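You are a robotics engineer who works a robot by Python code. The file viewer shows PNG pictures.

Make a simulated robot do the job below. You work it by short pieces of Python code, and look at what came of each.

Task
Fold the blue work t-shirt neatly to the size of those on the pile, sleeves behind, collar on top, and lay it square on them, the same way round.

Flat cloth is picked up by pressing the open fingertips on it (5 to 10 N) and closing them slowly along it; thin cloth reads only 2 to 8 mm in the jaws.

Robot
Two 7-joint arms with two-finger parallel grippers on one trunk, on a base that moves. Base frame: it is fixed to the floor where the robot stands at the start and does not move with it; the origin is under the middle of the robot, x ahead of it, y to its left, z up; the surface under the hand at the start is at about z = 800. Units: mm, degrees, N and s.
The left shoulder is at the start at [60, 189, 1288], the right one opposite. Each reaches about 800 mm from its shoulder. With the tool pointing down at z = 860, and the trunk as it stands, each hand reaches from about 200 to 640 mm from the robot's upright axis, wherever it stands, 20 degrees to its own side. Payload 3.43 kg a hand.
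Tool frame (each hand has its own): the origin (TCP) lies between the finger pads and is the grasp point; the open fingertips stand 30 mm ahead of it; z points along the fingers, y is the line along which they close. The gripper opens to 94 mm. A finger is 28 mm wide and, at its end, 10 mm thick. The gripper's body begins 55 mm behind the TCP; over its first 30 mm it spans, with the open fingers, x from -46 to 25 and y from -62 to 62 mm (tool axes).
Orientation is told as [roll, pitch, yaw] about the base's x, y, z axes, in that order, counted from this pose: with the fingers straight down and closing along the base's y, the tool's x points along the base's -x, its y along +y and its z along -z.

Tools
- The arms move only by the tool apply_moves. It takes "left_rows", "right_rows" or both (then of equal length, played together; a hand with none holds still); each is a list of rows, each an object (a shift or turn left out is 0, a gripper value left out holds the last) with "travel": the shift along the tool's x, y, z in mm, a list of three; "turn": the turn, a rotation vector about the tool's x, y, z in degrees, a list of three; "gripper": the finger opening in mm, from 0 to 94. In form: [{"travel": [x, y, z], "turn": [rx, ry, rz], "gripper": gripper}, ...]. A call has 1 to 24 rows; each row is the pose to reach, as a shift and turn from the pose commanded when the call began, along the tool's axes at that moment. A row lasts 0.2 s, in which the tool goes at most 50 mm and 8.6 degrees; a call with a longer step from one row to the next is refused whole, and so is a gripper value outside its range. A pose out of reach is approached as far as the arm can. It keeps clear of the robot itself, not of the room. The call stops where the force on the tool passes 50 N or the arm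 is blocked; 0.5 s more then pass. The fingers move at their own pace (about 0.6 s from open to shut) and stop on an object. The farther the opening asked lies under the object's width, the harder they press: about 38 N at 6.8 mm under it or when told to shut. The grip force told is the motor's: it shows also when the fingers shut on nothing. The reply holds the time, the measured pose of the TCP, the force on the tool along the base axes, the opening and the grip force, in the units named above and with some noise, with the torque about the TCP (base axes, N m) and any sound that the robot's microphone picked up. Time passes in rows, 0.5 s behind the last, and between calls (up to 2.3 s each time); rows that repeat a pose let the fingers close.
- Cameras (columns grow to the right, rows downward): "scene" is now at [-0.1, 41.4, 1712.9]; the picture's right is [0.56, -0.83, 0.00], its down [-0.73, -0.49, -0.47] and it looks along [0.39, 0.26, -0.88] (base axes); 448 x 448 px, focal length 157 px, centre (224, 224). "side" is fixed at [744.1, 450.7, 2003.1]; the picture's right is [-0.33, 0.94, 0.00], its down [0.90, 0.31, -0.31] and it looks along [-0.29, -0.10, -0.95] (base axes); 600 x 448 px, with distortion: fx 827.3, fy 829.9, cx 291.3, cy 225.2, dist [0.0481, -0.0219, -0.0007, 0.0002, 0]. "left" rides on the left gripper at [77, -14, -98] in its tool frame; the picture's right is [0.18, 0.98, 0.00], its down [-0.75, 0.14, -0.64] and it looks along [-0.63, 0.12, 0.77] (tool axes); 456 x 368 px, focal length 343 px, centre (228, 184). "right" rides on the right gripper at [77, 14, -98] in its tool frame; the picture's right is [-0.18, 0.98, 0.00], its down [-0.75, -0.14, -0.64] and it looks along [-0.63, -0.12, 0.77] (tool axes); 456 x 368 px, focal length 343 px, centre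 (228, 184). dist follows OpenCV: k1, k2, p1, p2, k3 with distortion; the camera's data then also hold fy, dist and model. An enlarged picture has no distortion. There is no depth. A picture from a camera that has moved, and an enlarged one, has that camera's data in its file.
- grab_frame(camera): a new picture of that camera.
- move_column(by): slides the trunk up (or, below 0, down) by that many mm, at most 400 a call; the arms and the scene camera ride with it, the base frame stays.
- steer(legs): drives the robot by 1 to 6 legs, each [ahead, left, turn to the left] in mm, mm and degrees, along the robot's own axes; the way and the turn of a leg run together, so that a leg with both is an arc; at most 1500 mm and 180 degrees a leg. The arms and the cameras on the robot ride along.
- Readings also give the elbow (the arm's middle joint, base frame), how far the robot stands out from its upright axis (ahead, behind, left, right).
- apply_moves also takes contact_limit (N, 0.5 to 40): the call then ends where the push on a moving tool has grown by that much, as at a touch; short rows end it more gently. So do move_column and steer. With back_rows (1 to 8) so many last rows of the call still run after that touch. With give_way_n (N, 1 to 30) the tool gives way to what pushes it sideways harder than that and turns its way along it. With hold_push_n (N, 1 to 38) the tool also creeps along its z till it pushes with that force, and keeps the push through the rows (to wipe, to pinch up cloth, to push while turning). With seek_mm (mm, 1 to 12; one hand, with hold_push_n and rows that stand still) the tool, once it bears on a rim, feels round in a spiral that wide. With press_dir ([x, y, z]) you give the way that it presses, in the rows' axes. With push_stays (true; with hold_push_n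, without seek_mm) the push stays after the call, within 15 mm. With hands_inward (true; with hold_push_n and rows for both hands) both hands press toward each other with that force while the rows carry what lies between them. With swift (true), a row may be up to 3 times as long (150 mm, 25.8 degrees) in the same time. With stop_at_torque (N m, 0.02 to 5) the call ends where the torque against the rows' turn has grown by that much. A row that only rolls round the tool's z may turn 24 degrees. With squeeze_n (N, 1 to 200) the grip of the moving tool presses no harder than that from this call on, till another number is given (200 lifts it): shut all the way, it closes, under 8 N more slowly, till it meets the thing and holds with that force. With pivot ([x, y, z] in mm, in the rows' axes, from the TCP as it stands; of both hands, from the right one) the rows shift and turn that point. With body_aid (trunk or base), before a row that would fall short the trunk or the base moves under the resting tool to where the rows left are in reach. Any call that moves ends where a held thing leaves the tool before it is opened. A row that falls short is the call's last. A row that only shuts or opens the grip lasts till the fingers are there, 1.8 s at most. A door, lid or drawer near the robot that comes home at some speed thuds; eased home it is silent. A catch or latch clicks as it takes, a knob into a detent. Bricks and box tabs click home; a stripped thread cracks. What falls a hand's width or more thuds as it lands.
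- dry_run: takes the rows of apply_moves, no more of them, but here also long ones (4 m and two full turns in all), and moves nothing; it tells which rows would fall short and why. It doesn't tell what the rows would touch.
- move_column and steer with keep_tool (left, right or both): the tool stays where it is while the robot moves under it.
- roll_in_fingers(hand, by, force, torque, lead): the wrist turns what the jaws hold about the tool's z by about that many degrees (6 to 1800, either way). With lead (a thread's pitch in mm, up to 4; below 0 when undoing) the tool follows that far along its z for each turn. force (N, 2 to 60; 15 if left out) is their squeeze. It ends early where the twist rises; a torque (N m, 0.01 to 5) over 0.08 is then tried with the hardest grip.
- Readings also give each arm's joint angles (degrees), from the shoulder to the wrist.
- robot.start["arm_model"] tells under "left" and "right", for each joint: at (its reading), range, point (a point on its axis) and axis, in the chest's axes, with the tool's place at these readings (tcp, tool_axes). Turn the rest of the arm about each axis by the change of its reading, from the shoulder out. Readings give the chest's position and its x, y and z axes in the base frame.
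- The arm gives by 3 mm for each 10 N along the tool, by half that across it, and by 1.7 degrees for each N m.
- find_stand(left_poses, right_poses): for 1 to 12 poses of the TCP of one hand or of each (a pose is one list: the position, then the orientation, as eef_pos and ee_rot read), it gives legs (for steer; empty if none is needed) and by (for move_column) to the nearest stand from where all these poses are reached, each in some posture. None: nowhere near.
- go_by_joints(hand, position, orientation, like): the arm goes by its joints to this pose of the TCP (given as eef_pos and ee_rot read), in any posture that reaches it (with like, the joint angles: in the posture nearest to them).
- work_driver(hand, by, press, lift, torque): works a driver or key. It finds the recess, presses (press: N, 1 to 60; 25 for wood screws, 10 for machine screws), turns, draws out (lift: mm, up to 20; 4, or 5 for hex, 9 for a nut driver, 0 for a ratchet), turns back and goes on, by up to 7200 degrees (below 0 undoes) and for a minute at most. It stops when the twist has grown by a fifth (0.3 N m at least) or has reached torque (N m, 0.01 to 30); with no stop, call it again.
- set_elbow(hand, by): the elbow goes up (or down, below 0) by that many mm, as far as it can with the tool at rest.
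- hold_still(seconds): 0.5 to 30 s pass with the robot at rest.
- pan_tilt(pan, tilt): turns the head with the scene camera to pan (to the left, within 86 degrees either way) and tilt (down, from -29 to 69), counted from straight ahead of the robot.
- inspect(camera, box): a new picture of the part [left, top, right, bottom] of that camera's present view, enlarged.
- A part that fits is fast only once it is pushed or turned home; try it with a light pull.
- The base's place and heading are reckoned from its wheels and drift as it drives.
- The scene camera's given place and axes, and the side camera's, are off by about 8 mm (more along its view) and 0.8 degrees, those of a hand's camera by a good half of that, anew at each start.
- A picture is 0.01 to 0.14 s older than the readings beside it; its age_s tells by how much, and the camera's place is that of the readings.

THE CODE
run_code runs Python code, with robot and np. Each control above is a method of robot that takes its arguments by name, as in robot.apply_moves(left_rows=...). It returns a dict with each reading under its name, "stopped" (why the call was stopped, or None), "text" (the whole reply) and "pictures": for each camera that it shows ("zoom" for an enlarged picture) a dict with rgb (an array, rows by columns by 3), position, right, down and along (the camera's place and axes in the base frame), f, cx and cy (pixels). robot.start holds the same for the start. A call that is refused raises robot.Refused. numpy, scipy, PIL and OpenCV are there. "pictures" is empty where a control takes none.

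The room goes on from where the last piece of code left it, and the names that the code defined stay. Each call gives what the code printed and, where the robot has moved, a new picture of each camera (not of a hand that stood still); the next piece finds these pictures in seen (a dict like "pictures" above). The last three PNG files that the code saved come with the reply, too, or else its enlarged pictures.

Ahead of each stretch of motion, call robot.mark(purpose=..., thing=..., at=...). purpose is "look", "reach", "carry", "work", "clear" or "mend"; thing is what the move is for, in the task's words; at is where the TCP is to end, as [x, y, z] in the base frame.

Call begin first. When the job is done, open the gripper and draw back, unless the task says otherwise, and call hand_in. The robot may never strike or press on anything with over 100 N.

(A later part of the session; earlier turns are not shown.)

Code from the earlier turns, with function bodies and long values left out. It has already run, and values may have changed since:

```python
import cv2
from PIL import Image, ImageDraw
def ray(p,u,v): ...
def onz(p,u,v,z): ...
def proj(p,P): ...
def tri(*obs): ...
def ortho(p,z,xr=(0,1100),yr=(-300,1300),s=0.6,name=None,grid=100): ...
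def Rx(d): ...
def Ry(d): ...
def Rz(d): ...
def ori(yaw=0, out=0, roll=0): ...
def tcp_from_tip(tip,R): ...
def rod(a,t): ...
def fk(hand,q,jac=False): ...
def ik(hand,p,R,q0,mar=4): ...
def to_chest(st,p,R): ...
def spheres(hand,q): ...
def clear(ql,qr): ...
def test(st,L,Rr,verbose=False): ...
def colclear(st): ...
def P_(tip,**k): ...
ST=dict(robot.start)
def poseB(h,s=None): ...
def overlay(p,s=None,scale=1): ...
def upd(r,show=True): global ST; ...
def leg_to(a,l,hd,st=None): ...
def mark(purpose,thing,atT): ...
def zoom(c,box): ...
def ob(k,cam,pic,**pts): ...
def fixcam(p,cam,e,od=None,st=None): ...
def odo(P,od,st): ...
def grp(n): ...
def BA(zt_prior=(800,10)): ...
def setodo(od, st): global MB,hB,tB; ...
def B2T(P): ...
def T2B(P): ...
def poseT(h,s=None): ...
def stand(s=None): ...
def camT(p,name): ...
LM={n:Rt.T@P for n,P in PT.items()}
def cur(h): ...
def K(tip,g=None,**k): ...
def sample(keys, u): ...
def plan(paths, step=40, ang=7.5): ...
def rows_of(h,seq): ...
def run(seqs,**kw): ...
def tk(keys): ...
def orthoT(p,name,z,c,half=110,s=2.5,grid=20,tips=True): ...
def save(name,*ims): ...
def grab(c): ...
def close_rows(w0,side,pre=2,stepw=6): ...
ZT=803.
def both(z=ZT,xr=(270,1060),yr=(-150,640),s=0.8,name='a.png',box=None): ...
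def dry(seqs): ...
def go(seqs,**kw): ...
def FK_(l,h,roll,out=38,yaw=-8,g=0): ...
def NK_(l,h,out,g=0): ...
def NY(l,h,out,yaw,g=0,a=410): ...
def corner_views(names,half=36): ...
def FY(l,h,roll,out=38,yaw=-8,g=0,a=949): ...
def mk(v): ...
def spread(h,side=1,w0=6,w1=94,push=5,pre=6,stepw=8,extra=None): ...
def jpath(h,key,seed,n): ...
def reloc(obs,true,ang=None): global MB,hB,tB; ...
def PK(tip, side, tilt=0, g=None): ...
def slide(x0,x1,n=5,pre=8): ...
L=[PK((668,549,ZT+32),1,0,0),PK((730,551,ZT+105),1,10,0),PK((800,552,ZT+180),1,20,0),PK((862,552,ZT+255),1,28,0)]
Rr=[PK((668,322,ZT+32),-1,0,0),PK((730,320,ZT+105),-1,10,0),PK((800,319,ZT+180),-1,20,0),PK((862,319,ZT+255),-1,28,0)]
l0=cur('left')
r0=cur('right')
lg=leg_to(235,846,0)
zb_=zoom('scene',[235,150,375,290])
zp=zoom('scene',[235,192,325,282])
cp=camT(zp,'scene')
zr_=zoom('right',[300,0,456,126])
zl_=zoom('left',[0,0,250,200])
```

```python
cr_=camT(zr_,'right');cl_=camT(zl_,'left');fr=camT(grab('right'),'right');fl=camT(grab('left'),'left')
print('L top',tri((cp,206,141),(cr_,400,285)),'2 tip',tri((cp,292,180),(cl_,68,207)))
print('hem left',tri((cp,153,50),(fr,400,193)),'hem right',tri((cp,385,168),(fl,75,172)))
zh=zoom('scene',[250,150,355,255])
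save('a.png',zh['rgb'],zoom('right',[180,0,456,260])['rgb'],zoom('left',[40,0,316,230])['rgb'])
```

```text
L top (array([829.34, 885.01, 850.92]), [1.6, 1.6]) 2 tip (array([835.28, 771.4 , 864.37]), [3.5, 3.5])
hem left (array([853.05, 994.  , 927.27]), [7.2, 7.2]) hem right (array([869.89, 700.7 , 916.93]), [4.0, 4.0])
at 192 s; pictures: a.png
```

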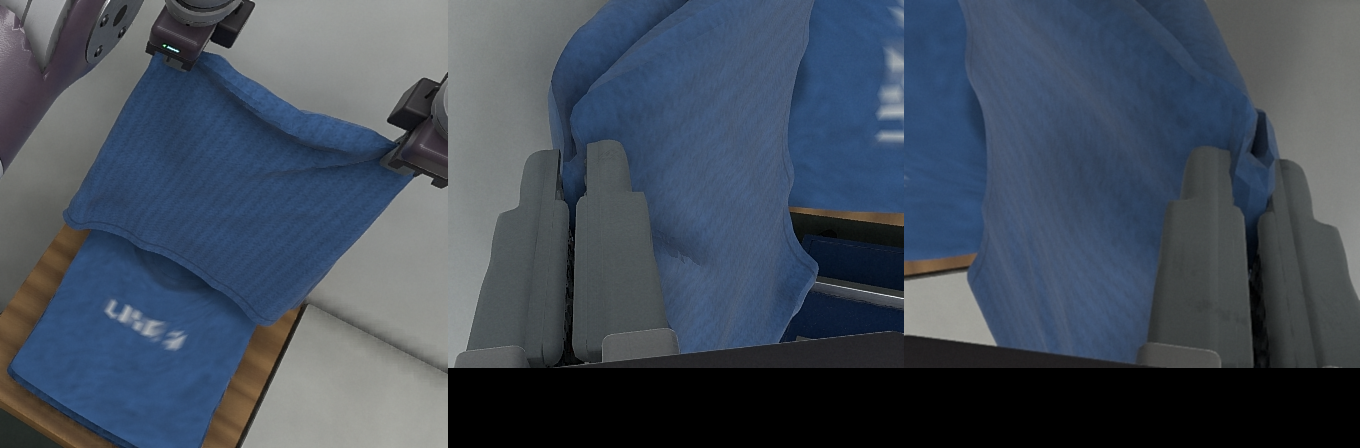

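```python
ZP=857.;LL,LR=944.,701.
def LK(a,h,side,tilt,f=1.,g=0,dl=0):
    st=stand();l=(LL if side>0 else LR)+dl*side
    az=np.degrees(np.arctan2(l-(st[1]+189*side),a-(st[0]+58)))*f
    return (np.array([a,l,ZP+h]),Rz(az)@Ry(-tilt)@ori(yaw=-90*side),g)
WP=[(985,335,45,.6),(988,292,47,1),(932,262,48,1),(852,190,50,1),(762,102,53,1),(702,52,57,.4),(670,24,60,0)]
LW=[LK(a,h,1,t,f) for a,h,t,f in WP];RW=[LK(a,h,-1,t,f) for a,h,t,f in WP]
test(stand(),tk(LW),tk(RW),True)
sq=plan(dict(left=LW,right=RW),step=28);dry(sq)
```

```text
[ -8.  56.  -2.  66. -10.  15. -78.] 0.1 [ -4.  55.  -2.  68.  -6.  14. -82.] 0.1 [153. 263.]
[ -7.  60.  -1.  68.   1.   6. -91.] 0.4 [ -4.  59.  -0.  69.  -4.   5. -86.] 0.4 [157. 254.]
[ -8.  51.   7.  84.  -1. -10. -89.] 0.1 [ -4.  49.   8.  85.   1. -10. -91.] 0.3 [159. 262.]
[ -9.  49.  17.  98.  -0. -34. -90.] 0.0 [ -5.  47.  18.  99.   0. -35. -90.] 0.0 [161. 241.]
[-11.  57.  29. 102.  -0. -61. -90.] 0.0 [ -6.  56.  30. 103.   0. -62. -90.] 0.0 [165. 160.]
[-19.  67.  36.  99.  12. -78. -85.] 0.5 [-10.  67.  38.  99.   6. -80. -87.] 0.3 [129. 108.]
[-28.  75.  38.  93.  24. -84. -78.] 0.2 [-14.  75.  41.  94.  12. -89. -83.] 0.1 [72. 88.]
22 rows; every row is in reach
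at 192 s; pictures: scene, side
```

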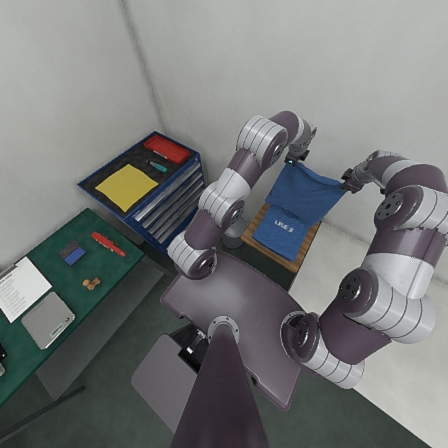

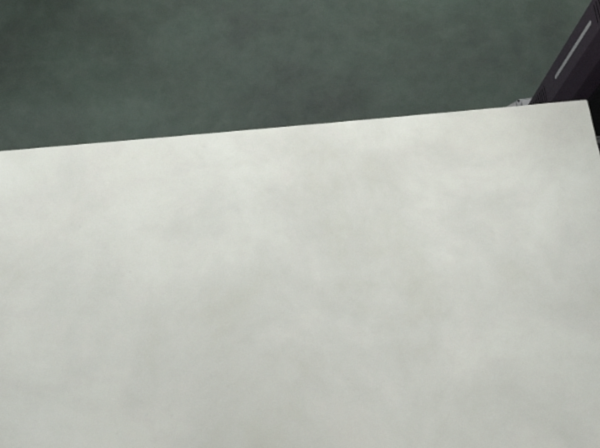

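```python
mark('carry','folded t-shirt onto the pile',tcp_from_tip(*LW[-1][:2]))
go(plan(dict(left=[LK(982,350,1,44,.6),LK(988,300,1,47,1)],right=[LK(982,350,-1,44,.6),LK(988,300,-1,47,1)]),step=20))
zp=zoom('scene',[235,155,360,280]);cp=camT(zp,'scene')
save('a.png',zp['rgb'],np.array(ortho(cp,860,xr=(600,1080),yr=(600,1060),s=1.0,grid=50)))
```

```text
7 rows; every row is in reach
stopped: None t 194.9 stand [234.9 847.4  -0.   20.9]
  left tip [ 989.4  945.9 1155.6] z [ 0.73 -0.1  -0.68] y [ 0.67 -0.09  0.73] w 7.6 F [0.5, -0.1, -0.8] q [ -7.  61.  -7.  73.   3.   6. -93.]
  right tip [ 989.   702.5 1156.5] z [ 0.73  0.04 -0.68] y [-0.68 -0.04 -0.73] w 6.5 F [0.0, 1.0, -0.9] q [ -4.  47.  21.  56.  -4.   8. -85.]
at 195 s; pictures: scene, right, left, side, a.png
```

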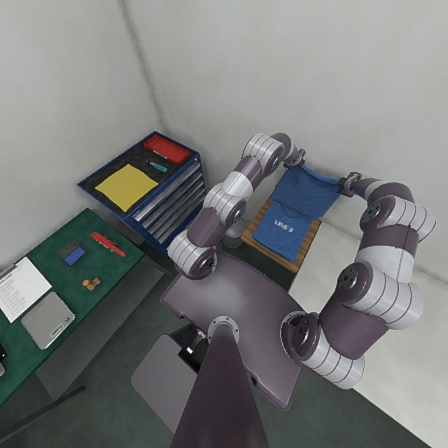

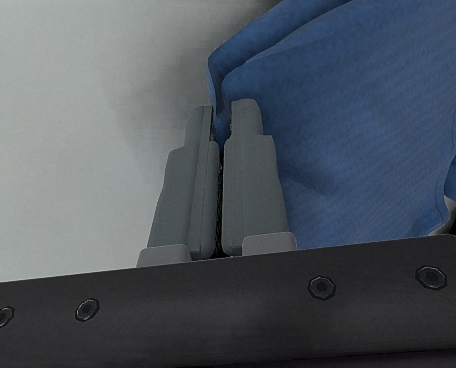

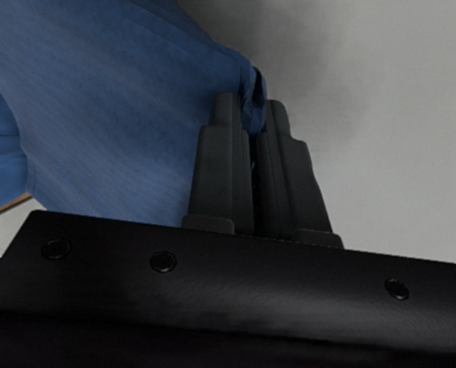

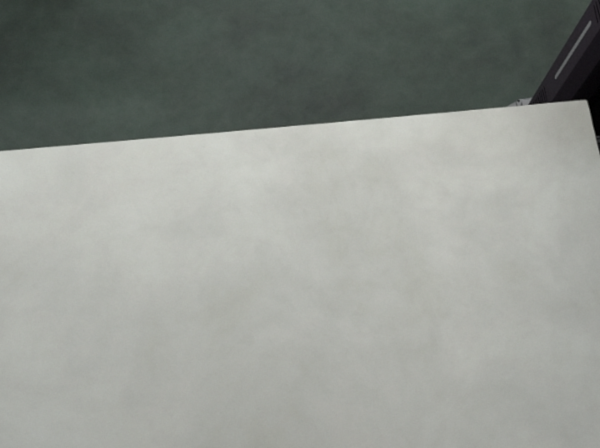

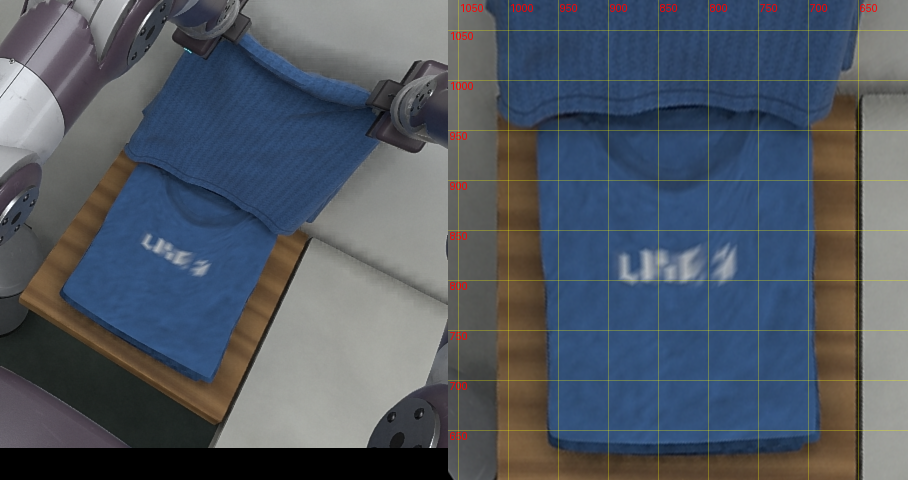

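```python
WP=[(984,285,47,1),(932,258,48,1),(852,188,50,1),(762,102,53,1),(702,54,57,.4),(676,32,59,.1)]
LW=[LK(a,h,1,t,f,dl=-2) for a,h,t,f in WP];RW=[LK(a,h,-1,t,f,dl=2) for a,h,t,f in WP]
go(plan(dict(left=LW,right=RW),step=24))
def pileview(name='a.png',z=870):
    zp=zoom('scene',[235,175,345,285]);cp=camT(zp,'scene')
    save(name,zp['rgb'],np.array(ortho(cp,z,xr=(580,1060),yr=(600,1060),s=1.4,grid=50)));return zp
zp=pileview()
```

```text
21 rows; every row is in reach
stopped: None t 200.6 stand [234.9 847.4  -0.   17.8]
  left tip [674.5 941.  890.3] z [ 0.86 -0.02 -0.52] y [ 0.52 -0.01  0.86] w 7.4 F [0.8, 0.2, -0.1] q [-26.  67.  46.  91.  22. -81. -80.]
  right tip [675.3 698.8 889.9] z [ 0.86  0.01 -0.52] y [-0.52 -0.01 -0.86] w 6.3 F [0.7, 1.3, -0.3] q [-13.  55.  69.  76.  10. -78. -86.]
at 201 s; pictures: scene, right, left, side, a.png
```

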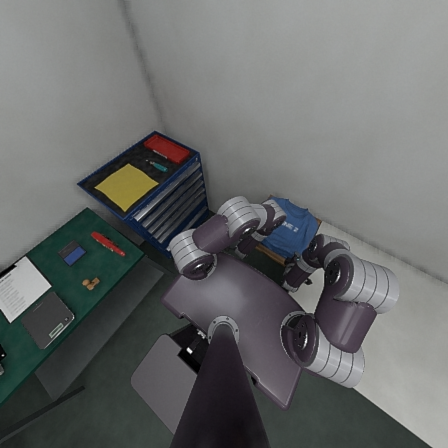

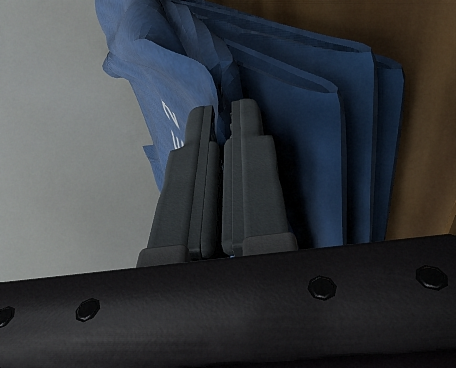

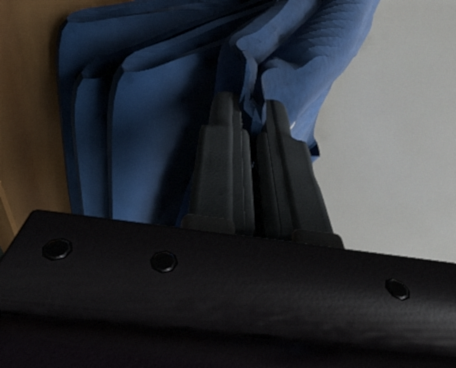

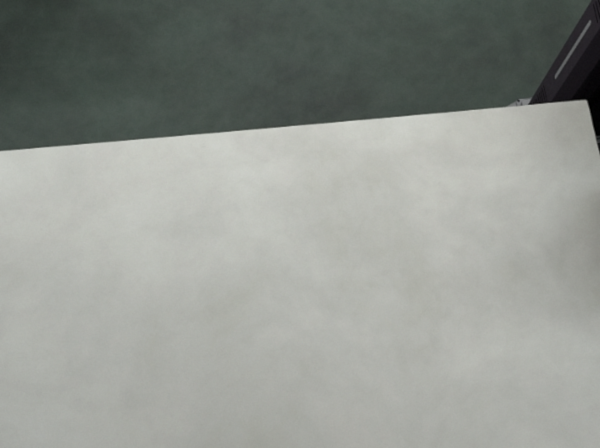

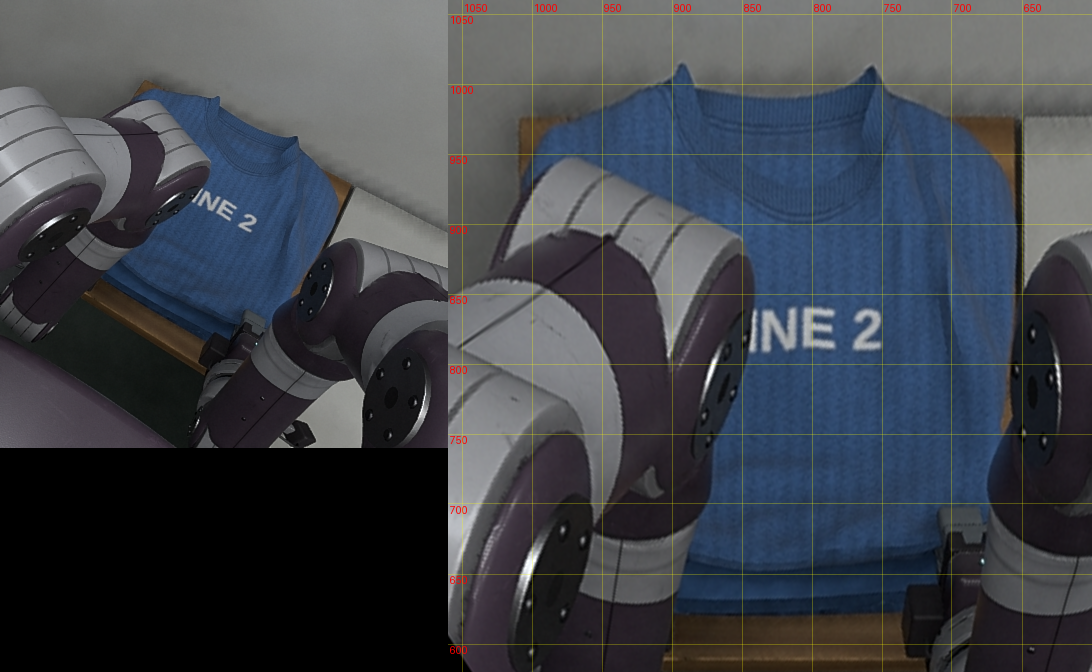

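```python
mark('clear','let go of the folded t-shirt',(640,1060,ZP+150))
def seq(side):
    dl=-3*side if side>0 else 3
    k=lambda a,h,t,g,d=0:LK(a,h,side,t,0,g,dl=(-2 if side>0 else 2)+d)
    return [k(671,24,60,0),k(674,28,60,18),k(677,34,60,32),k(677,35,60,32),k(650,40,59,32),k(622,50,56,32,5),k(630,120,48,40,70)]
go(plan(dict(left=seq(1),right=seq(-1)),step=25))
zp=pileview()
```

```text
12 rows; every row is in reach
stopped: None t 203.8 stand [234.9 847.4  -0.   17.8]
  left tip [ 631.4 1012.   977.3] z [ 0.74 -0.   -0.67] y [0.67 0.   0.74] w 40.5 F [0.5, -0.1, 0.3] q [ -7.  42.  49. 119.   5. -77. -86.]
  right tip [630.4 628.4 976.3] z [ 0.74  0.   -0.67] y [-0.67  0.   -0.74] w 40.7 F [0.4, 0.9, -0.4] q [ 10.  27.  68. 106.  -8. -69. -94.]
at 204 s; pictures: scene, right, left, side, a.png
```

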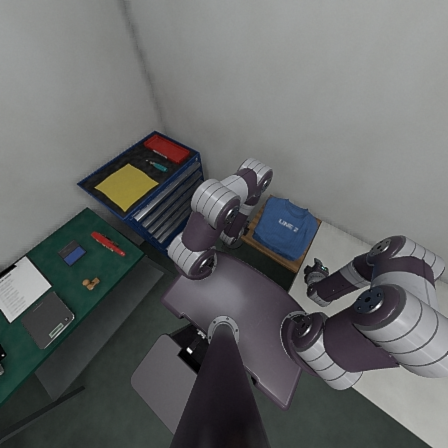

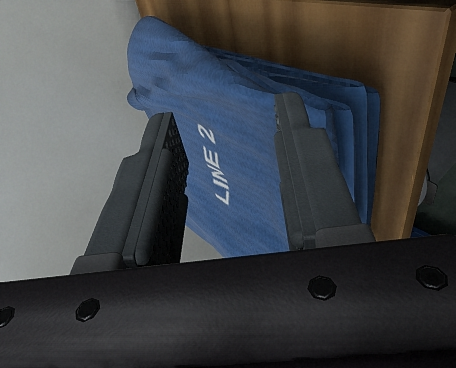

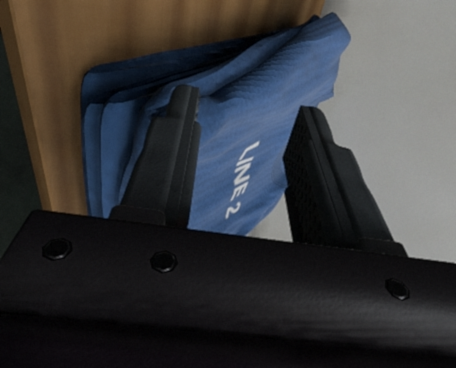

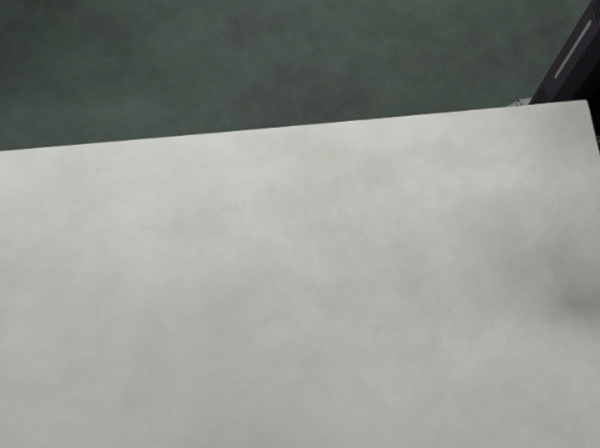

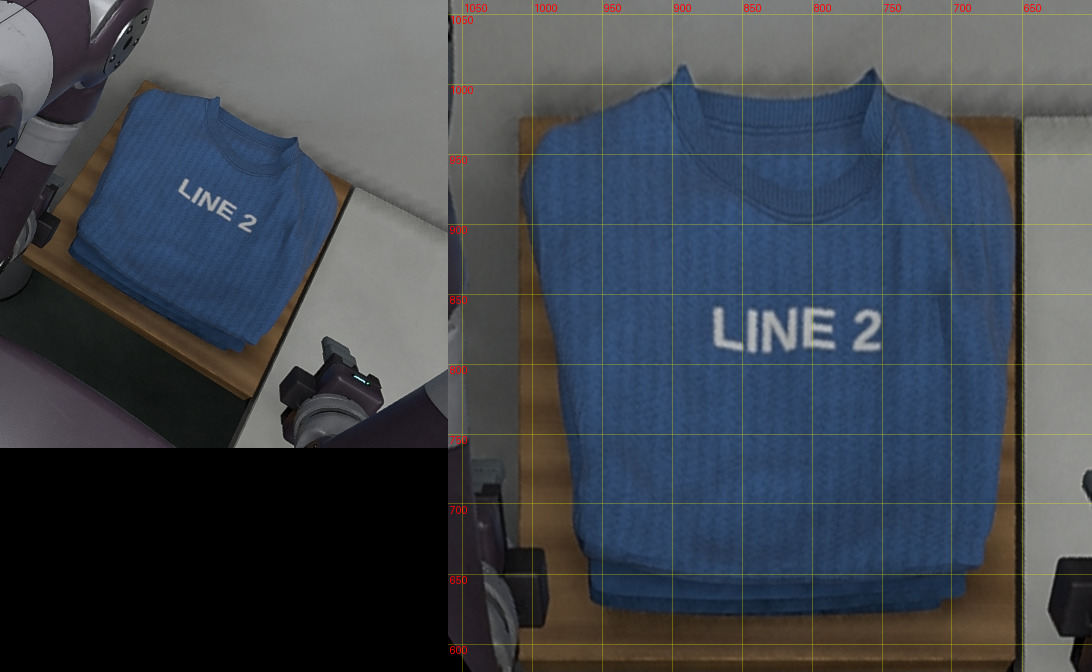

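```python
zl_=zoom('left',[160,0,380,178]);zr_=zoom('right',[110,0,330,178])
save('a.png',cv2.convertScaleAbs(zl_['rgb'],alpha=1.5),cv2.convertScaleAbs(zr_['rgb'],alpha=1.5))
zl2=zoom('left',[70,20,290,198]);zr2=zoom('right',[200,40,420,218])
save('b.png',cv2.convertScaleAbs(zl2['rgb'],alpha=1.5),cv2.convertScaleAbs(zr2['rgb'],alpha=1.5))
cp=camT(zp,'scene');fl=camT(grab('left'),'left');fr=camT(grab('right'),'right')
print('L top',tri((cp,186,179),(fl,259,144),(fr,229,204)),'2 top',tri((cp,257,218),(fr,200,125)))
print('peak R',tri((cp,297,137),(fr,128,98)),'left shoulder',tri((cp,137,95),(fl,350,37)),'right shoulder',tri((cp,337,195),(fr,135,25)))
```

```text
L top (array([823.45, 869.32, 877.25]), [9.1, 3.0, 11.0]) 2 top (array([837.28, 753.  , 869.7 ]), [1.8, 1.8])
peak R (array([1005.31,  756.84,  876.96]), [0.3, 0.3]) left shoulder (array([905.94, 994.7 , 906.83]), [5.3, 5.3]) right shoulder (array([966.56, 660.04, 844.85]), [1.0, 1.0])
at 204 s; pictures: a.png, b.png
```

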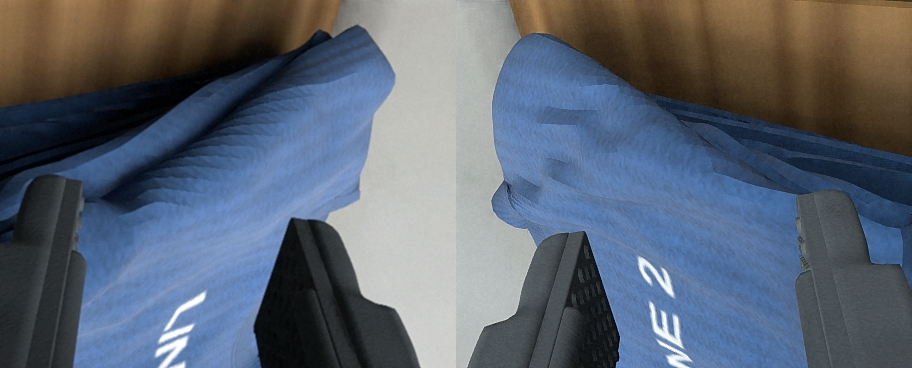

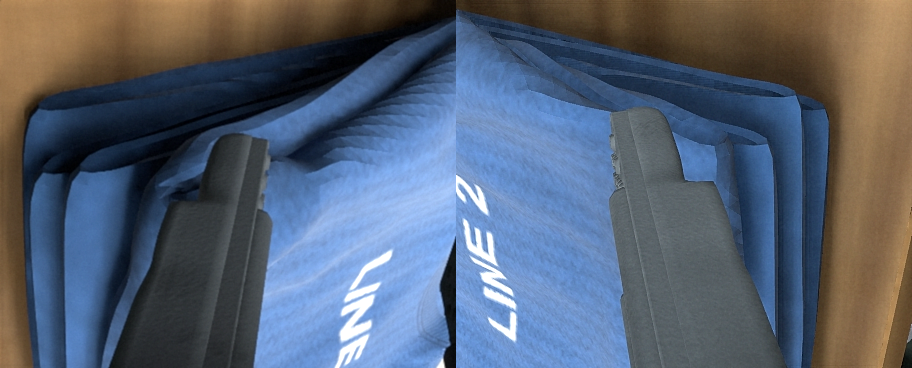

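```python
for a0 in(330,370):
    st=stand();st[0]=a0;st[1]=828;print(a0)
    Lf=[K((945,735,930),yaw=-28,out=35),K((965,722,874),yaw=-28,out=35),K((935,735,975),yaw=-28,out=35),K((935,735,975),yaw=-28,out=35),K((958,725,905),yaw=-28,out=35)]
    Pu=[K((880,600,900),yaw=70,out=58),K((885,610,885),yaw=70,out=58),K((890,640,878),yaw=70,out=58),K((890,735,878),yaw=70,out=58),K((890,730,878),yaw=70,out=58)]
    ql=np.array(ST['left_joint angles']);qr=np.array(ST['right_joint angles'])
    for (pl,Rl),(pr,R_) in zip(tk(Lf),tk(Pu)):
        ql,el=ik('left',*to_chest(st,pl,Rl),ql);qr,er=ik('right',*to_chest(st,pr,R_),qr);print(ql.round(),round(el,1),qr.round(),round(er,1),np.round(clear(ql,qr)))
```

```text
330
[-26.  75.   8.  65. -17.  -3.  16.] 0.3 [  28.   96.   -0.   54. -114.  -66.   33.] 0.0 [117. 180.]
[-27.  99. -12.  55.  11.   3. -12.] 0.5 [  27.  100.   -1.   50. -113.  -66.   34.] 0.0 [ 88. 160.]
[-27.  74.  -9.  84.  -7.  -4.   7.] 0.4 [  23.   99.   -0.   51. -110.  -64.   33.] 0.0 [110. 174.]
[-27.  74.  -9.  84.  -7.  -4.   7.] 0.4 [ 12.  93.   5.  61. -96. -57.  26.] 0.0 [ 40. 181.]
[-27.  91. -12.  66. -52.  -1.  51.] 0.9 [ 12.  93.   5.  60. -96. -58.  26.] 0.1 [  1. 174.]
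370
[-29.  65.  20.  69.   2.  -9.  -2.] 0.2 [  30.   88.    6.   65. -112.  -64.   23.] 0.1 [117. 181.]
[-29.  80.  15.  55.   4.  -5.  -3.] 0.3 [  29.   92.    5.   62. -111.  -64.   24.] 0.0 [ 89. 156.]
[-29.  56.  22.  76.   4.  -9.  -3.] 0.1 [  25.   92.    6.   62. -107.  -62.   22.] 0.0 [110. 179.]
[-29.  56.  22.  76.   4.  -9.  -3.] 0.1 [ 13.  87.  11.  70. -91. -57.  15.] 0.0 [ 40. 182.]
[-29.  72.  19.  61.   4.  -7.  -3.] 0.3 [ 14.  87.  11.  69. -92. -57.  15.] 0.0 [  2. 167.]
at 204 s; pictures: none, as the robot has not moved
```

```python
print(stand(), cur('left'), cur('right'))
pileview()
```

```text
[234.9  847.45  -0.01  17.8 ] (array([ 631.35, 1012.02,  977.29]), array([[ 0.  ,  0.67,  0.74],
       [ 1.  ,  0.  , -0.  ],
       [-0.  ,  0.74, -0.67]]), 40.5) (array([630.41, 628.44, 976.27]), array([[-0.  , -0.67,  0.74],
       [-1.  ,  0.  ,  0.  ],
       [-0.  , -0.74, -0.67]]), 40.7)
at 204 s; pictures: a.png
```

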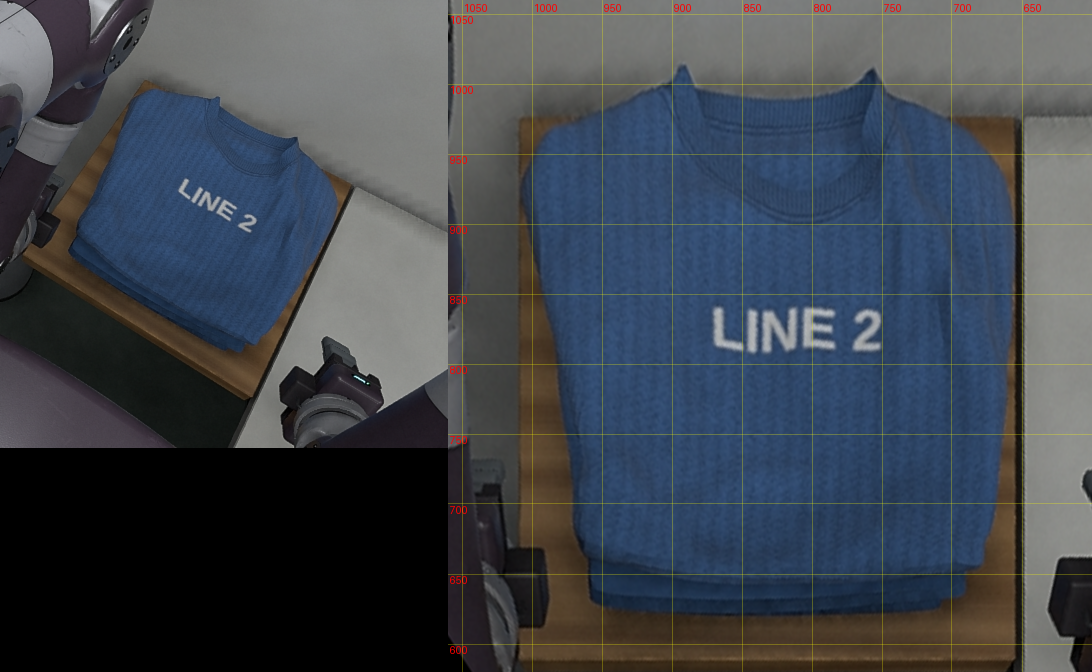

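```python
pl=grab('left');pr=grab('right')
save('a.png',pl['rgb'],pr['rgb'])
cl=camT(pl,'left');cr=camT(pr,'right')
print(cl['position'],cr['position'])
def boxof(cam,pts,W=456,H=368,m=10):
    uv=proj(cam,pts);lo=uv.min(0)-m;hi=uv.max(0)+m
    return [max(0,lo[0]),max(0,lo[1]),min(W,hi[0]),min(H,hi[1])]
bl=boxof(cl,[[640,960,860],[1000,960,880],[1000,1010,802],[640,1010,802]]);br=boxof(cr,[[640,700,860],[1000,700,880],[1000,640,802],[640,640,802]])
print(bl,br)
zl=zoom('left',bl);zr=zoom('right',br)
save('b.png',zl['rgb'],zr['rgb'])
print(robot.start['arm_model']['left'].keys() if hasattr(robot.start['arm_model']['left'],'keys') else '')
print([ (j['range']) for j in robot.start['arm_model']['left']['joints']] if 'joints' in robot.start['arm_model']['left'] else robot.start['arm_model']['left'])
```

```text
[ 522.67 1081.99 1049.7 ] [ 524.54  555.7  1051.64]
[np.float64(42.92515297664289), 0, np.float64(365.662983982288), np.float64(112.21451586041377)] [np.float64(102.83087486957626), 0, np.float64(418.9065449282509), np.float64(139.83028408028787)]
dict_keys(['at', 'range', 'point', 'axis', 'slides', 'tcp', 'tool_axes'])
{'at': [43.68, 30.37, 18.43, 95.08, 0.33, 36.52, -43.77], 'range': [[-129.0, 129.0], [-18.0, 155.0], [-26.0, 95.0], [2.0, 147.0], [-164.0, 164.0], [-115.0, 55.0], [-172.0, 172.0]], 'point': [[58.5, 187.1, -99.2], [58.3, 186.9, 0.8], [116.2, 242.2, 137.9], [219.0, 340.3, 216.6], [276.2, 395.0, 167.3], [354.8, 470.1, 18.9], [354.7, 469.7, -51.1]], 'axis': [[-0.0013, -0.0015, 1.0], [-0.6907, 0.7232, 0.0002], [-0.6907, 0.7232, 0.0002], [-0.6907, 0.7232, 0.0002], [-0.4272, -0.4082, 0.8067], [-0.6941, 0.7199, -0.0033], [0.0015, 0.006, 1.0]], 'slides': [False, False, False, False, False, False, False], 'tcp': [354.5, 468.9, -186.1], 'tool_axes': [[-1.0, -0.0031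, 0.0015], [-0.0031, 1.0, -0.006], [-0.0015, -0.006, -1.0]]}
at 204 s; pictures: a.png, b.png
```

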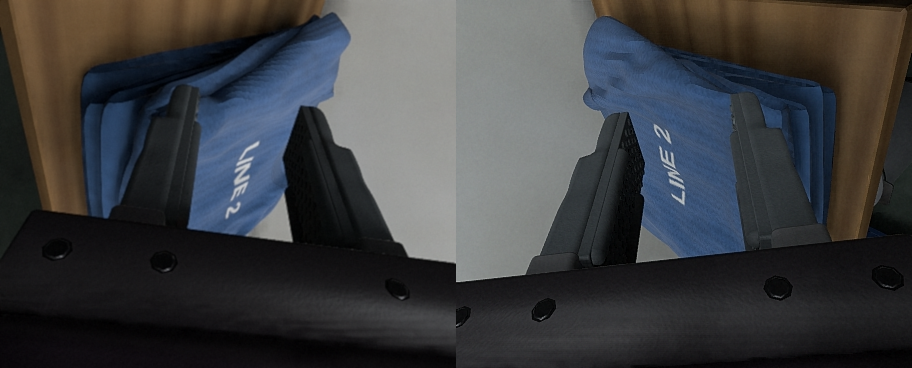

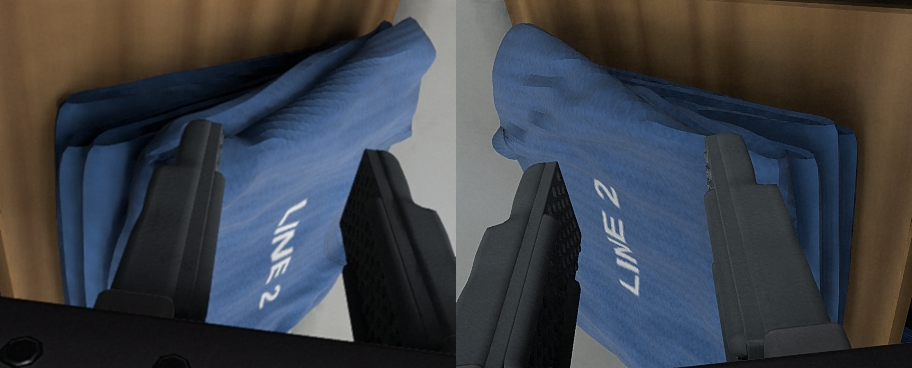

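```python
sc=grab('scene');sd=grab('side')
save('a.png',np.array(Image.fromarray(sc['rgb']).resize((896,896),Image.LANCZOS)),sd['rgb'])
print({k:v for k,v in ST.items() if k not in('pictures','text')})
print(robot.start['text'][:1500])
print(LM)
```

```text
{'stopped': None, 'time_s': 203.8, 'left_eef_pos': [125.0, 1187.8, 997.4], 'left_ee_rot': [47.9, -0.1, -64.8], 'left_ft_force': [0.5, -0.1, 0.3], 'left_moment': [-0.01, 0.06, 0.02], 'left_width': 40.5, 'left_grip_force': 0.1, 'left_joint angles': [-7.3, 41.9, 48.6, 118.9, 5.4, -77.2, -86.3], 'left_elbow': [83.2, 1154.0, 1387.9], 'right_eef_pos': [288.1, 840.5, 996.3], 'right_ee_rot': [-48.1, -0.1, 115.3], 'right_ft_force': [0.4, 0.9, -0.4], 'right_moment': [-0.06, 0.01, -0.06], 'right_width': 40.7, 'right_grip_force': 0.0, 'right_joint angles': [9.7, 27.3, 67.8, 106.3, -7.7, -69.4, -93.7], 'right_elbow': [211.9, 793.1, 1399.0], 'trunk travel left (down, up)': [-881.0, 109.0], 'robot x, y, heading': [-142.9, 879.0, 25.3], 'stands out': [420.0, 250.0, 270.0, 320.0], 'chest position': [-140.2, 877.0, 1305.8], 'chest axes': [[0.9037, 0.4281, -0.0016], [-0.4281, 0.9037, 0.0003], [0.0016, 0.0004, 1.0]], 'head pan, tilt': [34.0, 61.7], 'arm_model': {'left': {'at': [43.68, 30.37, 18.43, 95.08, 0.33, 36.52, -43.77], 'range': [[-129.0, 129.0], [-18.0, 155.0], [-26.0, 95.0], [2.0, 147.0], [-164.0, 164.0], [-115.0, 55.0], [-172.0, 172.0]], 'point': [[58.5, 187.1, -99.2], [58.3, 186.9, 0.8], [116.2, 242.2, 137.9], [219.0, 340.3, 216.6], [276.2, 395.0, 167.3], [354.8, 470.1, 18.9], [354.7, 469.7, -51.1]], 'axis': [[-0.0013, -0.0015, 1.0], [-0.6907, 0.7232, 0.0002], [-0.6907, 0.7232, 0.0002], [-0.6907, 0.7232, 0.0002], [-0.4272, -0.4082, 0.8067], [-0.6941, 0.7199, -0.0033], [0.0015, 0.006, 1.0]], 'slides': [False, False, False, False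, False, False, False], 'tcp': [354.5, 468.9, -186.1], 'tool_axes': [[-1.0, -0.0031, 0.0015], [-0.0031, 1.0, -0.006], [-0.0015, -0.006, -1.0]]}, 'right': {'at': [-34.56, 26.07, 8.93, 115.78, -0.18, 28.92, 34.63], 'range': [[-129.0, 129.0], [-18.0, 155.0], [-26.0, 95.0], [2.0, 147.0], [-164.0, 164.0], [-115.0, 55.0], [-172.0, 172.0]], 'point': [[58.5, -190.6, -99.8], [58.3, -190.7, 0.2], [115.6, -151.4, 142.9], [213.8, -83.8, 253.3], [273.6, -42.6, 194.9], [347.8, 8.6, 34.5], [348.3, 8.8, -35.5]], 'axis': [[0.0013, 0.0015, -1.0], [-0.5672, 0.8236, 0.0005], [-0.5672, 0.8236, 0.0005], [-0.5672, 0.8236, 0.0005], [0.4032, 0.2782, -0.8718], [-0.5695, 0.822, -0.0011], [0.0065, 0.0032, -1.0]], 'slides': [False, False, False, False, False, False, False], 'tcp': [349.1, 9.3, -170.5], 'tool_axes': [[-1.0, -0.0016, -0.0065], [-0.0016, 1.0, 0.0032], [0.0065, 0.0032, -1.0]]}}, "left joints allow a turn about the tool's z of": [80.0, -250.0], "right joints allow a turn about the tool's z of": [260.0, -80.0], 'left_mean force': [0.97, 0.2, 3.41], 'right_mean force': [-0.7, 0.88, 3.91], 'right hand out of reach, approached as far as the arm can': "row 7 (row 7: the arm would meet the robot's body; short by 14.0 mm and 0.0 degrees)", 'cut short': 'leg 1', 'stopped in row 17 (left hand)': 'the held thing left the tool; the commanded pose is now the measured one'}
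time_s: 0.0
left_eef_pos: [357.7, 472.2, 1099.0]
left_ee_rot: [-0.5, 0.2, 0.2]
left_ft_force: [0.0, 0.0, 0.0]
left_moment: [0.0, 0.0, 0.0]
left_width: 94.0
left_grip_force: 0.0
left_joint angles: [43.7, 30.4, 18.4, 95.1, 0.3, 36.5, -43.8]
left_elbow: [220.9, 343.0, 1504.1]
right_eef_pos: [352.0, 12.6, 1116.0]
right_ee_rot: [0.0, -0.2, 0.1]
right_ft_force: [0.0, 0.0, 0.0]
right_moment: [0.0, 0.0, 0.0]
right_width: 94.0
right_grip_force: 0.0
right_joint angles: [-34.6, 26.1, 8.9, 115.8, -0.2, 28.9, 34.6]
right_elbow: [216.1, -80.8, 1541.0]
trunk travel left (down, up): [-860.0, 130.0]
robot x, y, heading: [2.5, 2.4, 0.0]
stands out: [410.0, 230.0, 540.0, 280.0]
chest position: [1.6, 1.9, 1287.6]
chest axes: [[1.0, 0.0, -0.0013], [0.0, 1.0, -0.0015], [0.0013, 0.0015, 1.0]]
head pan, tilt: [34.0, 61.7]
{'cuffLhi': array([842.53, 527.15, 806.88]), 'cuffLlo': array([709.6 , 443.63, 806.88]), 'cuffRhi': array([ 841.37, -224.99,  806.88]), 'cuffRlo': array([ 709.22, -141.44,  806.88]), 'hemR': array([315.84, -95.52, 806.88]), 'neckL': array([1009.64,  226.03,  806.88]), 'neckR': array([1011.33,   72.2 ,  806.88]), 'pFL': array([976.97, 983.95, 836.27]), 'pFR': array([981.16, 702.43, 836.27]), 'pNL': array([661.22, 973.24, 836.27]), 'pNR': array([660.18, 695.39, 836.27]), 'pitL': array([727.05, 399.67, 806.88]), 'pitR': array([727.14, -95.21, 806.88]), 'pnkL': array([1003.18,  913.53,  836.27]), 'pnkR': array([1005.75,  758.83,  836.27]), 'sFL': array([1040.3 , 1019.87,  795.17]), 'sFR': array([1035.38,  632.24,  795.17]), 'sNL': array([ 621.92, 1022.  ,  795.17]), 'sNR': array([618.83, 634.96, 795.17]), 'shR': array([952.35, -56.66, 806.88]), 'tfarR': array([1025.16, -304.34,  806.88]), 'tnearL': array([297., 626., 802.]), 'tnearR': array([ 297., -303.,  802.]), 'tfarL': array([1030.,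  626.,  802.])}
at 204 s; pictures: a.png
```

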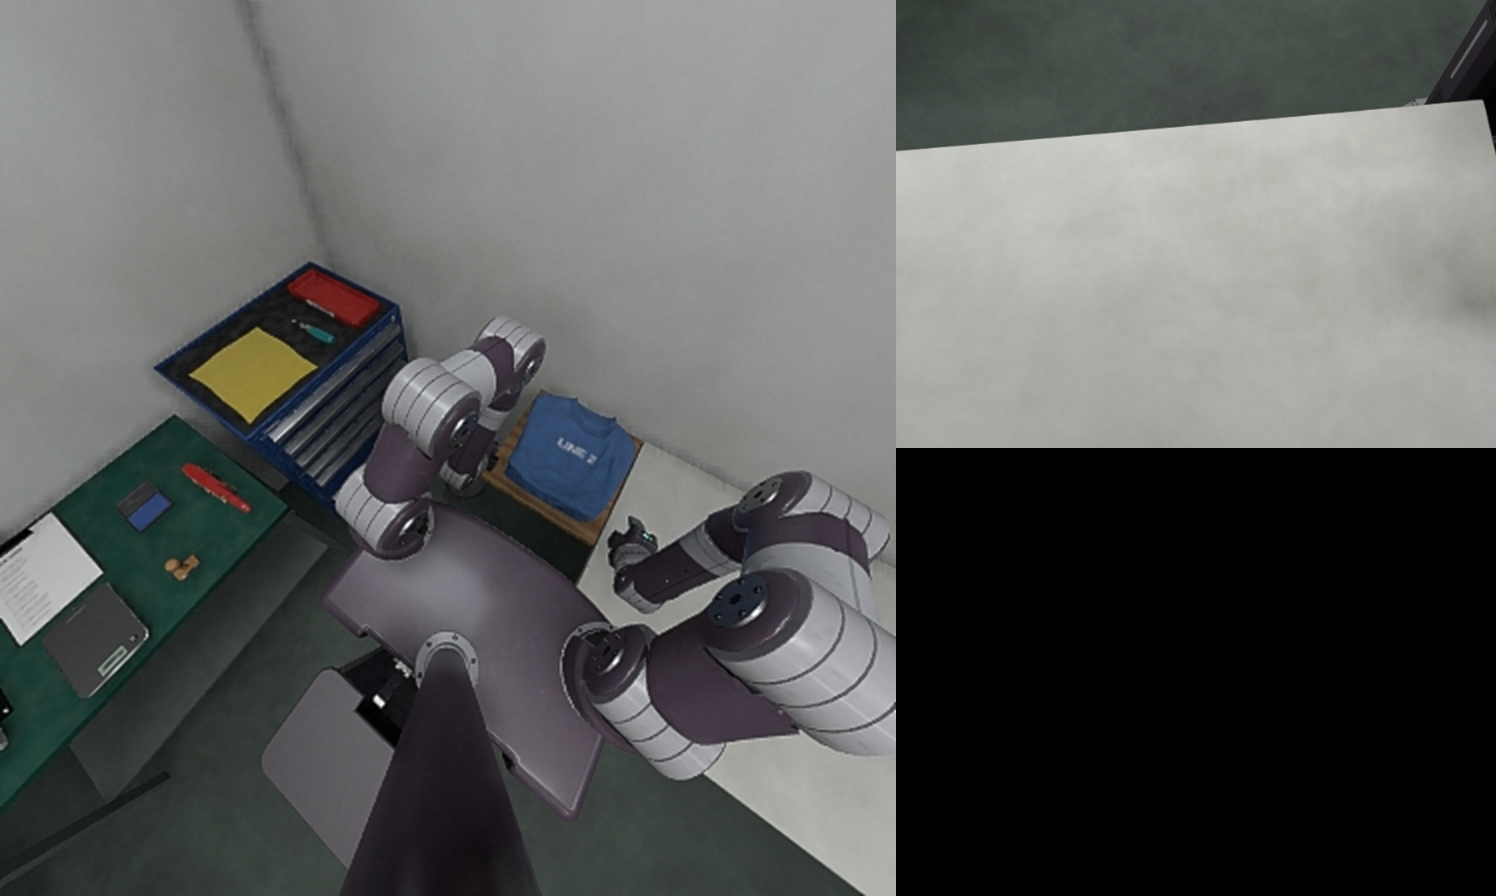

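```python
z=zoom('side',[460,0,600,140]);cz=camT(z,'side')
save('a.png',z['rgb'])
print(cz['position'])
def ikbest(h,st,key,seeds=None):
    out=[]
    if seeds is None:
        seeds=[[0,40,30,90,j5,j6,j7] for j5 in(-130,-70,0,70,130) for j6 in(-70,35) for j7 in(-100,0,100)]
    for s in seeds:
        q,e=ik(h,*to_chest(st,tcp_from_tip(*key[:2]),key[1]),s)
        if e<1.5 and not any(np.abs(q-o)[4:].max()<40 for o in out):out.append(q)
    return out
def GK(tip,az,el,g=None,flip=False,spin=0):
    # fingers point along azimuth az (from +a towards +l), el below level; jaws close vertically
    z=np.array([np.cos(np.radians(az))*np.cos(np.radians(el)),np.sin(np.radians(az))*np.cos(np.radians(el)),-np.sin(np.radians(el))])
    x=np.array([-np.sin(np.radians(az)),np.cos(np.radians(az)),0])*(-1 if flip else 1)
    y=np.cross(z,x);R=np.c_[x,y,z]@Rz(spin)
    return (np.array(tip,float),R,g)
for a0 in(235,300,350):
    st=np.array([a0,847,0,18.])
    for az in(70,85):
      for flip in(False,True):
        for tip in([900,672,865],[900,755,890]):
            k=GK(tip,az,15,flip=flip)
            print(a0,az,flip,k[1][:,0].round(1),tip,[q.round().tolist() for q in ikbest('right',st,k)])
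```

```text
[ 861.35   94.52 2001.56]
235 70 False [-0.9  0.3  0. ] [900, 672, 865] []
235 70 False [-0.9  0.3  0. ] [900, 755, 890] []
235 70 True [ 0.9 -0.3  0. ] [900, 672, 865] []
235 70 True [ 0.9 -0.3  0. ] [900, 755, 890] []
235 85 False [-1.   0.1  0. ] [900, 672, 865] []
235 85 False [-1.   0.1  0. ] [900, 755, 890] []
235 85 True [ 1.  -0.1  0. ] [900, 672, 865] []
235 85 True [ 1.  -0.1  0. ] [900, 755, 890] []
300 70 False [-0.9  0.3  0. ] [900, 672, 865] []
300 70 False [-0.9  0.3  0. ] [900, 755, 890] [[14.0, 127.0, -12.0, 20.0, -97.0, -75.0, 138.0]]
300 70 True [ 0.9 -0.3  0. ] [900, 672, 865] []
300 70 True [ 0.9 -0.3  0. ] [900, 755, 890] [[14.0, 127.0, -12.0, 20.0, -97.0, -75.0, -42.0]]
300 85 False [-1.   0.1  0. ] [900, 672, 865] []
300 85 False [-1.   0.1  0. ] [900, 755, 890] []
300 85 True [ 1.  -0.1  0. ] [900, 672, 865] []
300 85 True [ 1.  -0.1  0. ] [900, 755, 890] []
350 70 False [-0.9  0.3  0. ] [900, 672, 865] []
350 70 False [-0.9  0.3  0. ] [900, 755, 890] [[16.0, 103.0, 7.0, 48.0, -92.0, -74.0, 113.0]]
350 70 True [ 0.9 -0.3  0. ] [900, 672, 865] [[26.0, 130.0, -12.0, 20.0, -104.0, -82.0, -47.0]]
350 70 True [ 0.9 -0.3  0. ] [900, 755, 890] [[16.0, 100.0, 14.0, 42.0, -92.0, -74.0, -65.0]]
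350 85 False [-1.   0.1  0. ] [900, 672, 865] []
350 85 False [-1.   0.1  0. ] [900, 755, 890] []
350 85 True [ 1.  -0.1  0. ] [900, 672, 865] []
350 85 True [ 1.  -0.1  0. ] [900, 755, 890] []
at 204 s; pictures: a.png
```

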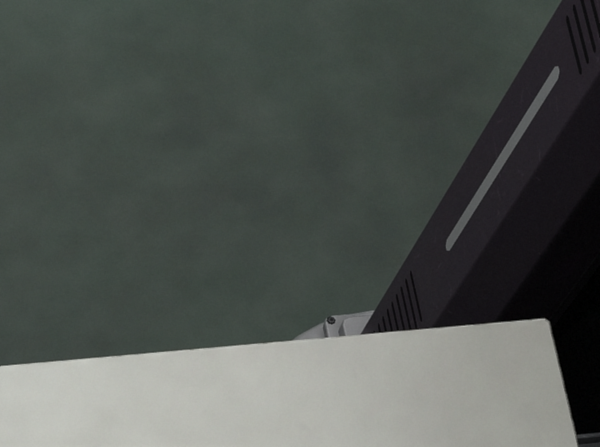

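```python
for uv in [(330,320),(295,339),(372,312)]:
    o,d=ray(cz,*uv)
    print(uv,[(o+d*(zz-o[2])/d[2]).round() for zz in(50,150,250)])
import itertools,time
t0=time.time()
for a0,dz in itertools.product((300,350),(18,-70,-140)):
    st=np.array([a0,847,0,dz*1.])
    res=[]
    for az in(50,65,80):
        ok=[]
        for tip in([900,672,865],[900,755,890]):
            q,e=ik('right',*to_chest(st,*tk([GK(tip,az,15,flip=True)])[0]),[16,100,14,42,-92,-74,-65]);ok.append(round(e))
        res.append((az,ok,q.round().tolist()))
    print(a0,dz,res)
    res=[]
    for out in(20,30,40,50):
        q,e=ik('left',*to_chest(st,*tk([K([925,740,874],yaw=-28,out=out)])[0]),[-28,70,20,60,0,36,0]);res.append((out,round(e),q.round().tolist()))
    print('    lifter',res)
print(time.time()-t0)
```

```text
(330, 320) [array([-71., 784.,  50.]), array([-24., 749., 150.]), array([ 24., 713., 250.])]
(295, 339) [array([-57., 752.,  50.]), array([-10., 719., 150.]), array([ 37., 685., 250.])]
(372, 312) [array([-75., 819.,  50.]), array([-27., 782., 150.]), array([ 21., 745., 250.])]
300 18 [(50, [0, 0], [11.0, 94.0, 21.0, 48.0, -66.0, -67.0, -73.0]), (65, [21, 0], [14.0, 109.0, 6.0, 32.0, -89.0, -71.0, -55.0]), (80, [65, 32], [14.0, 134.0, -18.0, 8.0, -106.0, -83.0, -34.0])]
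    lifter [(20, 2, [-27.0, 111.0, -12.0, 19.0, 0.0, 41.0, -1.0]), (30, 0, [-27.0, 88.0, 12.0, 36.0, 2.0, 14.0, -2.0]), (40, 0, [-27.0, 83.0, 19.0, 43.0, -4.0, -5.0, 4.0]), (50, 0, [-27.0, 83.0, 24.0, 44.0, -2.0, -22.0, 1.0])]
300 -70 [(50, [0, 0], [11.0, 72.0, 29.0, 65.0, -65.0, -68.0, -76.0]), (65, [0, 0], [14.0, 82.0, 18.0, 53.0, -87.0, -71.0, -63.0]), (80, [26, 0], [14.0, 101.0, 2.0, 33.0, -103.0, -82.0, -45.0])]
    lifter [(20, 0, [-27.0, 80.0, 7.0, 39.0, 1.0, 35.0, -1.0]), (30, 0, [-27.0, 70.0, 17.0, 50.0, 2.0, 13.0, -2.0]), (40, 0, [-27.0, 65.0, 23.0, 57.0, -5.0, -5.0, 5.0]), (50, 0, [-27.0, 64.0, 29.0, 59.0, -2.0, -22.0, 1.0])]
300 -140 [(50, [0, 0], [11.0, 58.0, 31.0, 75.0, -66.0, -68.0, -75.0]), (65, [0, 0], [14.0, 67.0, 22.0, 64.0, -87.0, -71.0, -62.0]), (80, [0, 0], [14.0, 81.0, 10.0, 48.0, -103.0, -81.0, -49.0])]
    lifter [(20, 0, [-27.0, 69.0, 8.0, 45.0, 1.0, 38.0, -1.0]), (30, 0, [-27.0, 59.0, 17.0, 57.0, 1.0, 17.0, -2.0]), (40, 0, [-27.0, 56.0, 19.0, 68.0, -10.0, -2.0, 9.0]), (50, 0, [-27.0, 52.0, 30.0, 67.0, -2.0, -18.0, 2.0])]
350 18 [(50, [0, 0], [12.0, 87.0, 30.0, 57.0, -64.0, -72.0, -83.0]), (65, [0, 0], [15.0, 95.0, 19.0, 47.0, -86.0, -73.0, -70.0]), (80, [32, 0], [16.0, 115.0, 0.0, 26.0, -104.0, -82.0, -51.0])]
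    lifter [(20, 0, [-30.0, 82.0, 14.0, 43.0, -2.0, 21.0, 3.0]), (30, 0, [-30.0, 73.0, 30.0, 43.0, -13.0, 4.0, 15.0]), (40, 0, [-30.0, 73.0, 29.0, 54.0, 5.0, -16.0, -3.0]), (50, 0, [-30.0, 74.0, 32.0, 54.0, 3.0, -31.0, -1.0])]
350 -70 [(50, [0, 0], [12.0, 66.0, 36.0, 73.0, -64.0, -72.0, -85.0]), (65, [0, 0], [15.0, 74.0, 27.0, 64.0, -85.0, -73.0, -74.0]), (80, [0, 0], [15.0, 85.0, 16.0, 51.0, -102.0, -79.0, -61.0])]
    lifter [(20, 0, [-30.0, 65.0, 17.0, 55.0, -1.0, 22.0, 3.0]), (30, 0, [-30.0, 58.0, 27.0, 61.0, -11.0, 4.0, 12.0]), (40, 0, [-30.0, 56.0, 31.0, 66.0, 6.0, -14.0, -4.0]), (50, 0, [-30.0, 56.0, 36.0, 68.0, 4.0, -30.0, -1.0])]
350 -140 [(50, [0, 0], [12.0, 52.0, 37.0, 84.0, -64.0, -72.0, -83.0]), (65, [0, 0], [15.0, 59.0, 29.0, 74.0, -85.0, -73.0, -72.0]), (80, [0, 0], [15.0, 70.0, 19.0, 62.0, -102.0, -79.0, -61.0])]
    lifter [(20, 0, [-30.0, 55.0, 17.0, 61.0, -1.0, 27.0, 3.0]), (30, 0, [-30.0, 49.0, 24.0, 69.0, -5.0, 9.0, 7.0]), (40, 0, [-30.0, 45.0, 30.0, 74.0, 8.0, -9.0, -6.0]), (50, 0, [-30.0, 44.0, 36.0, 76.0, 4.0, -26.0, -2.0])]
0.13217616081237793
at 204 s; pictures: none, as the robot has not moved
```

```python
zp0=zoom('scene',[235,175,345,285]);cp0=camT(zp0,'scene')
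O0=np.array(ortho(cp0,868,xr=(580,1060),yr=(600,1060),s=2,grid=1000))
mark('mend','blue work t-shirt (shoulders too wide on the pile)',[730,628,976])
r=upd(robot.steer(legs=[leg_to(335,847,0)]))
def pileview(name='a.png',z=868,save_=True):
    sc=grab('scene');uv=proj(camT(sc,'scene'),[[a,l,850] for a in(620,1030) for l in(630,1025)]);lo=uv.min(0);hi=uv.max(0);c=(lo+hi)/2;hw=(hi-lo).max()/2
    zp=zoom('scene',[c[0]-hw,c[1]-hw,c[0]+hw,c[1]+hw]);cp=camT(zp,'scene')
    if save_:save(name,zp['rgb'],np.array(ortho(cp,z,xr=(580,1060),yr=(600,1060),s=1.4,grid=50)))
    return zp
zp1=pileview();cp1=camT(zp1,'scene')
O1=np.array(ortho(cp1,868,xr=(580,1060),yr=(600,1060),s=2,grid=1000))
import cv2
def shift(Oa,Ob,a,l,h=45,m=25,s=2,x1=1060,y1=1060):
    g=lambda I:cv2.cvtColor(I,cv2.COLOR_RGB2GRAY)
    u,v=int((y1-l)*s),int((x1-a)*s);T=g(Oa)[v-h*s:v+h*s,u-h*s:u+h*s];S=g(Ob)[v-(h+m)*s:v+(h+m)*s,u-(h+m)*s:u+(h+m)*s]
    M=cv2.matchTemplate(S,T,cv2.TM_CCOEFF_NORMED);i,j=np.unravel_index(M.argmax(),M.shape);return (m-i/s,m-j/s,round(float(M.max()),2))
for p in[(825,810),(950,825),(960,890),(960,760)]:print(p,shift(O0,O1,*p))
```

```text
stopped: None t 205.5 stand [337.8 843.   -0.3  17.8]
  left tip [ 730.6 1011.8  977. ] z [ 0.74 -0.   -0.67] y [0.67 0.   0.74] w 40.5 F [0.2, 0.0, 0.1] q [ -7.  42.  49. 119.   6. -78. -86.]
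  right tip [729.  628.3 976.5] z [ 0.74 -0.   -0.67] y [-0.67  0.   -0.74] w 40.7 F [0.0, 1.3, -0.3] q [ 10.  27.  68. 106.  -8. -70. -94.]
(825, 810) (np.float64(0.0), np.float64(-0.5), 0.99)
(950, 825) (np.float64(1.0), np.float64(-0.5), 0.82)
(960, 890) (np.float64(0.0), np.float64(-0.5), 0.88)
(960, 760) (np.float64(0.0), np.float64(-0.5), 0.93)
at 206 s; pictures: scene, right, left, side, a.png
```

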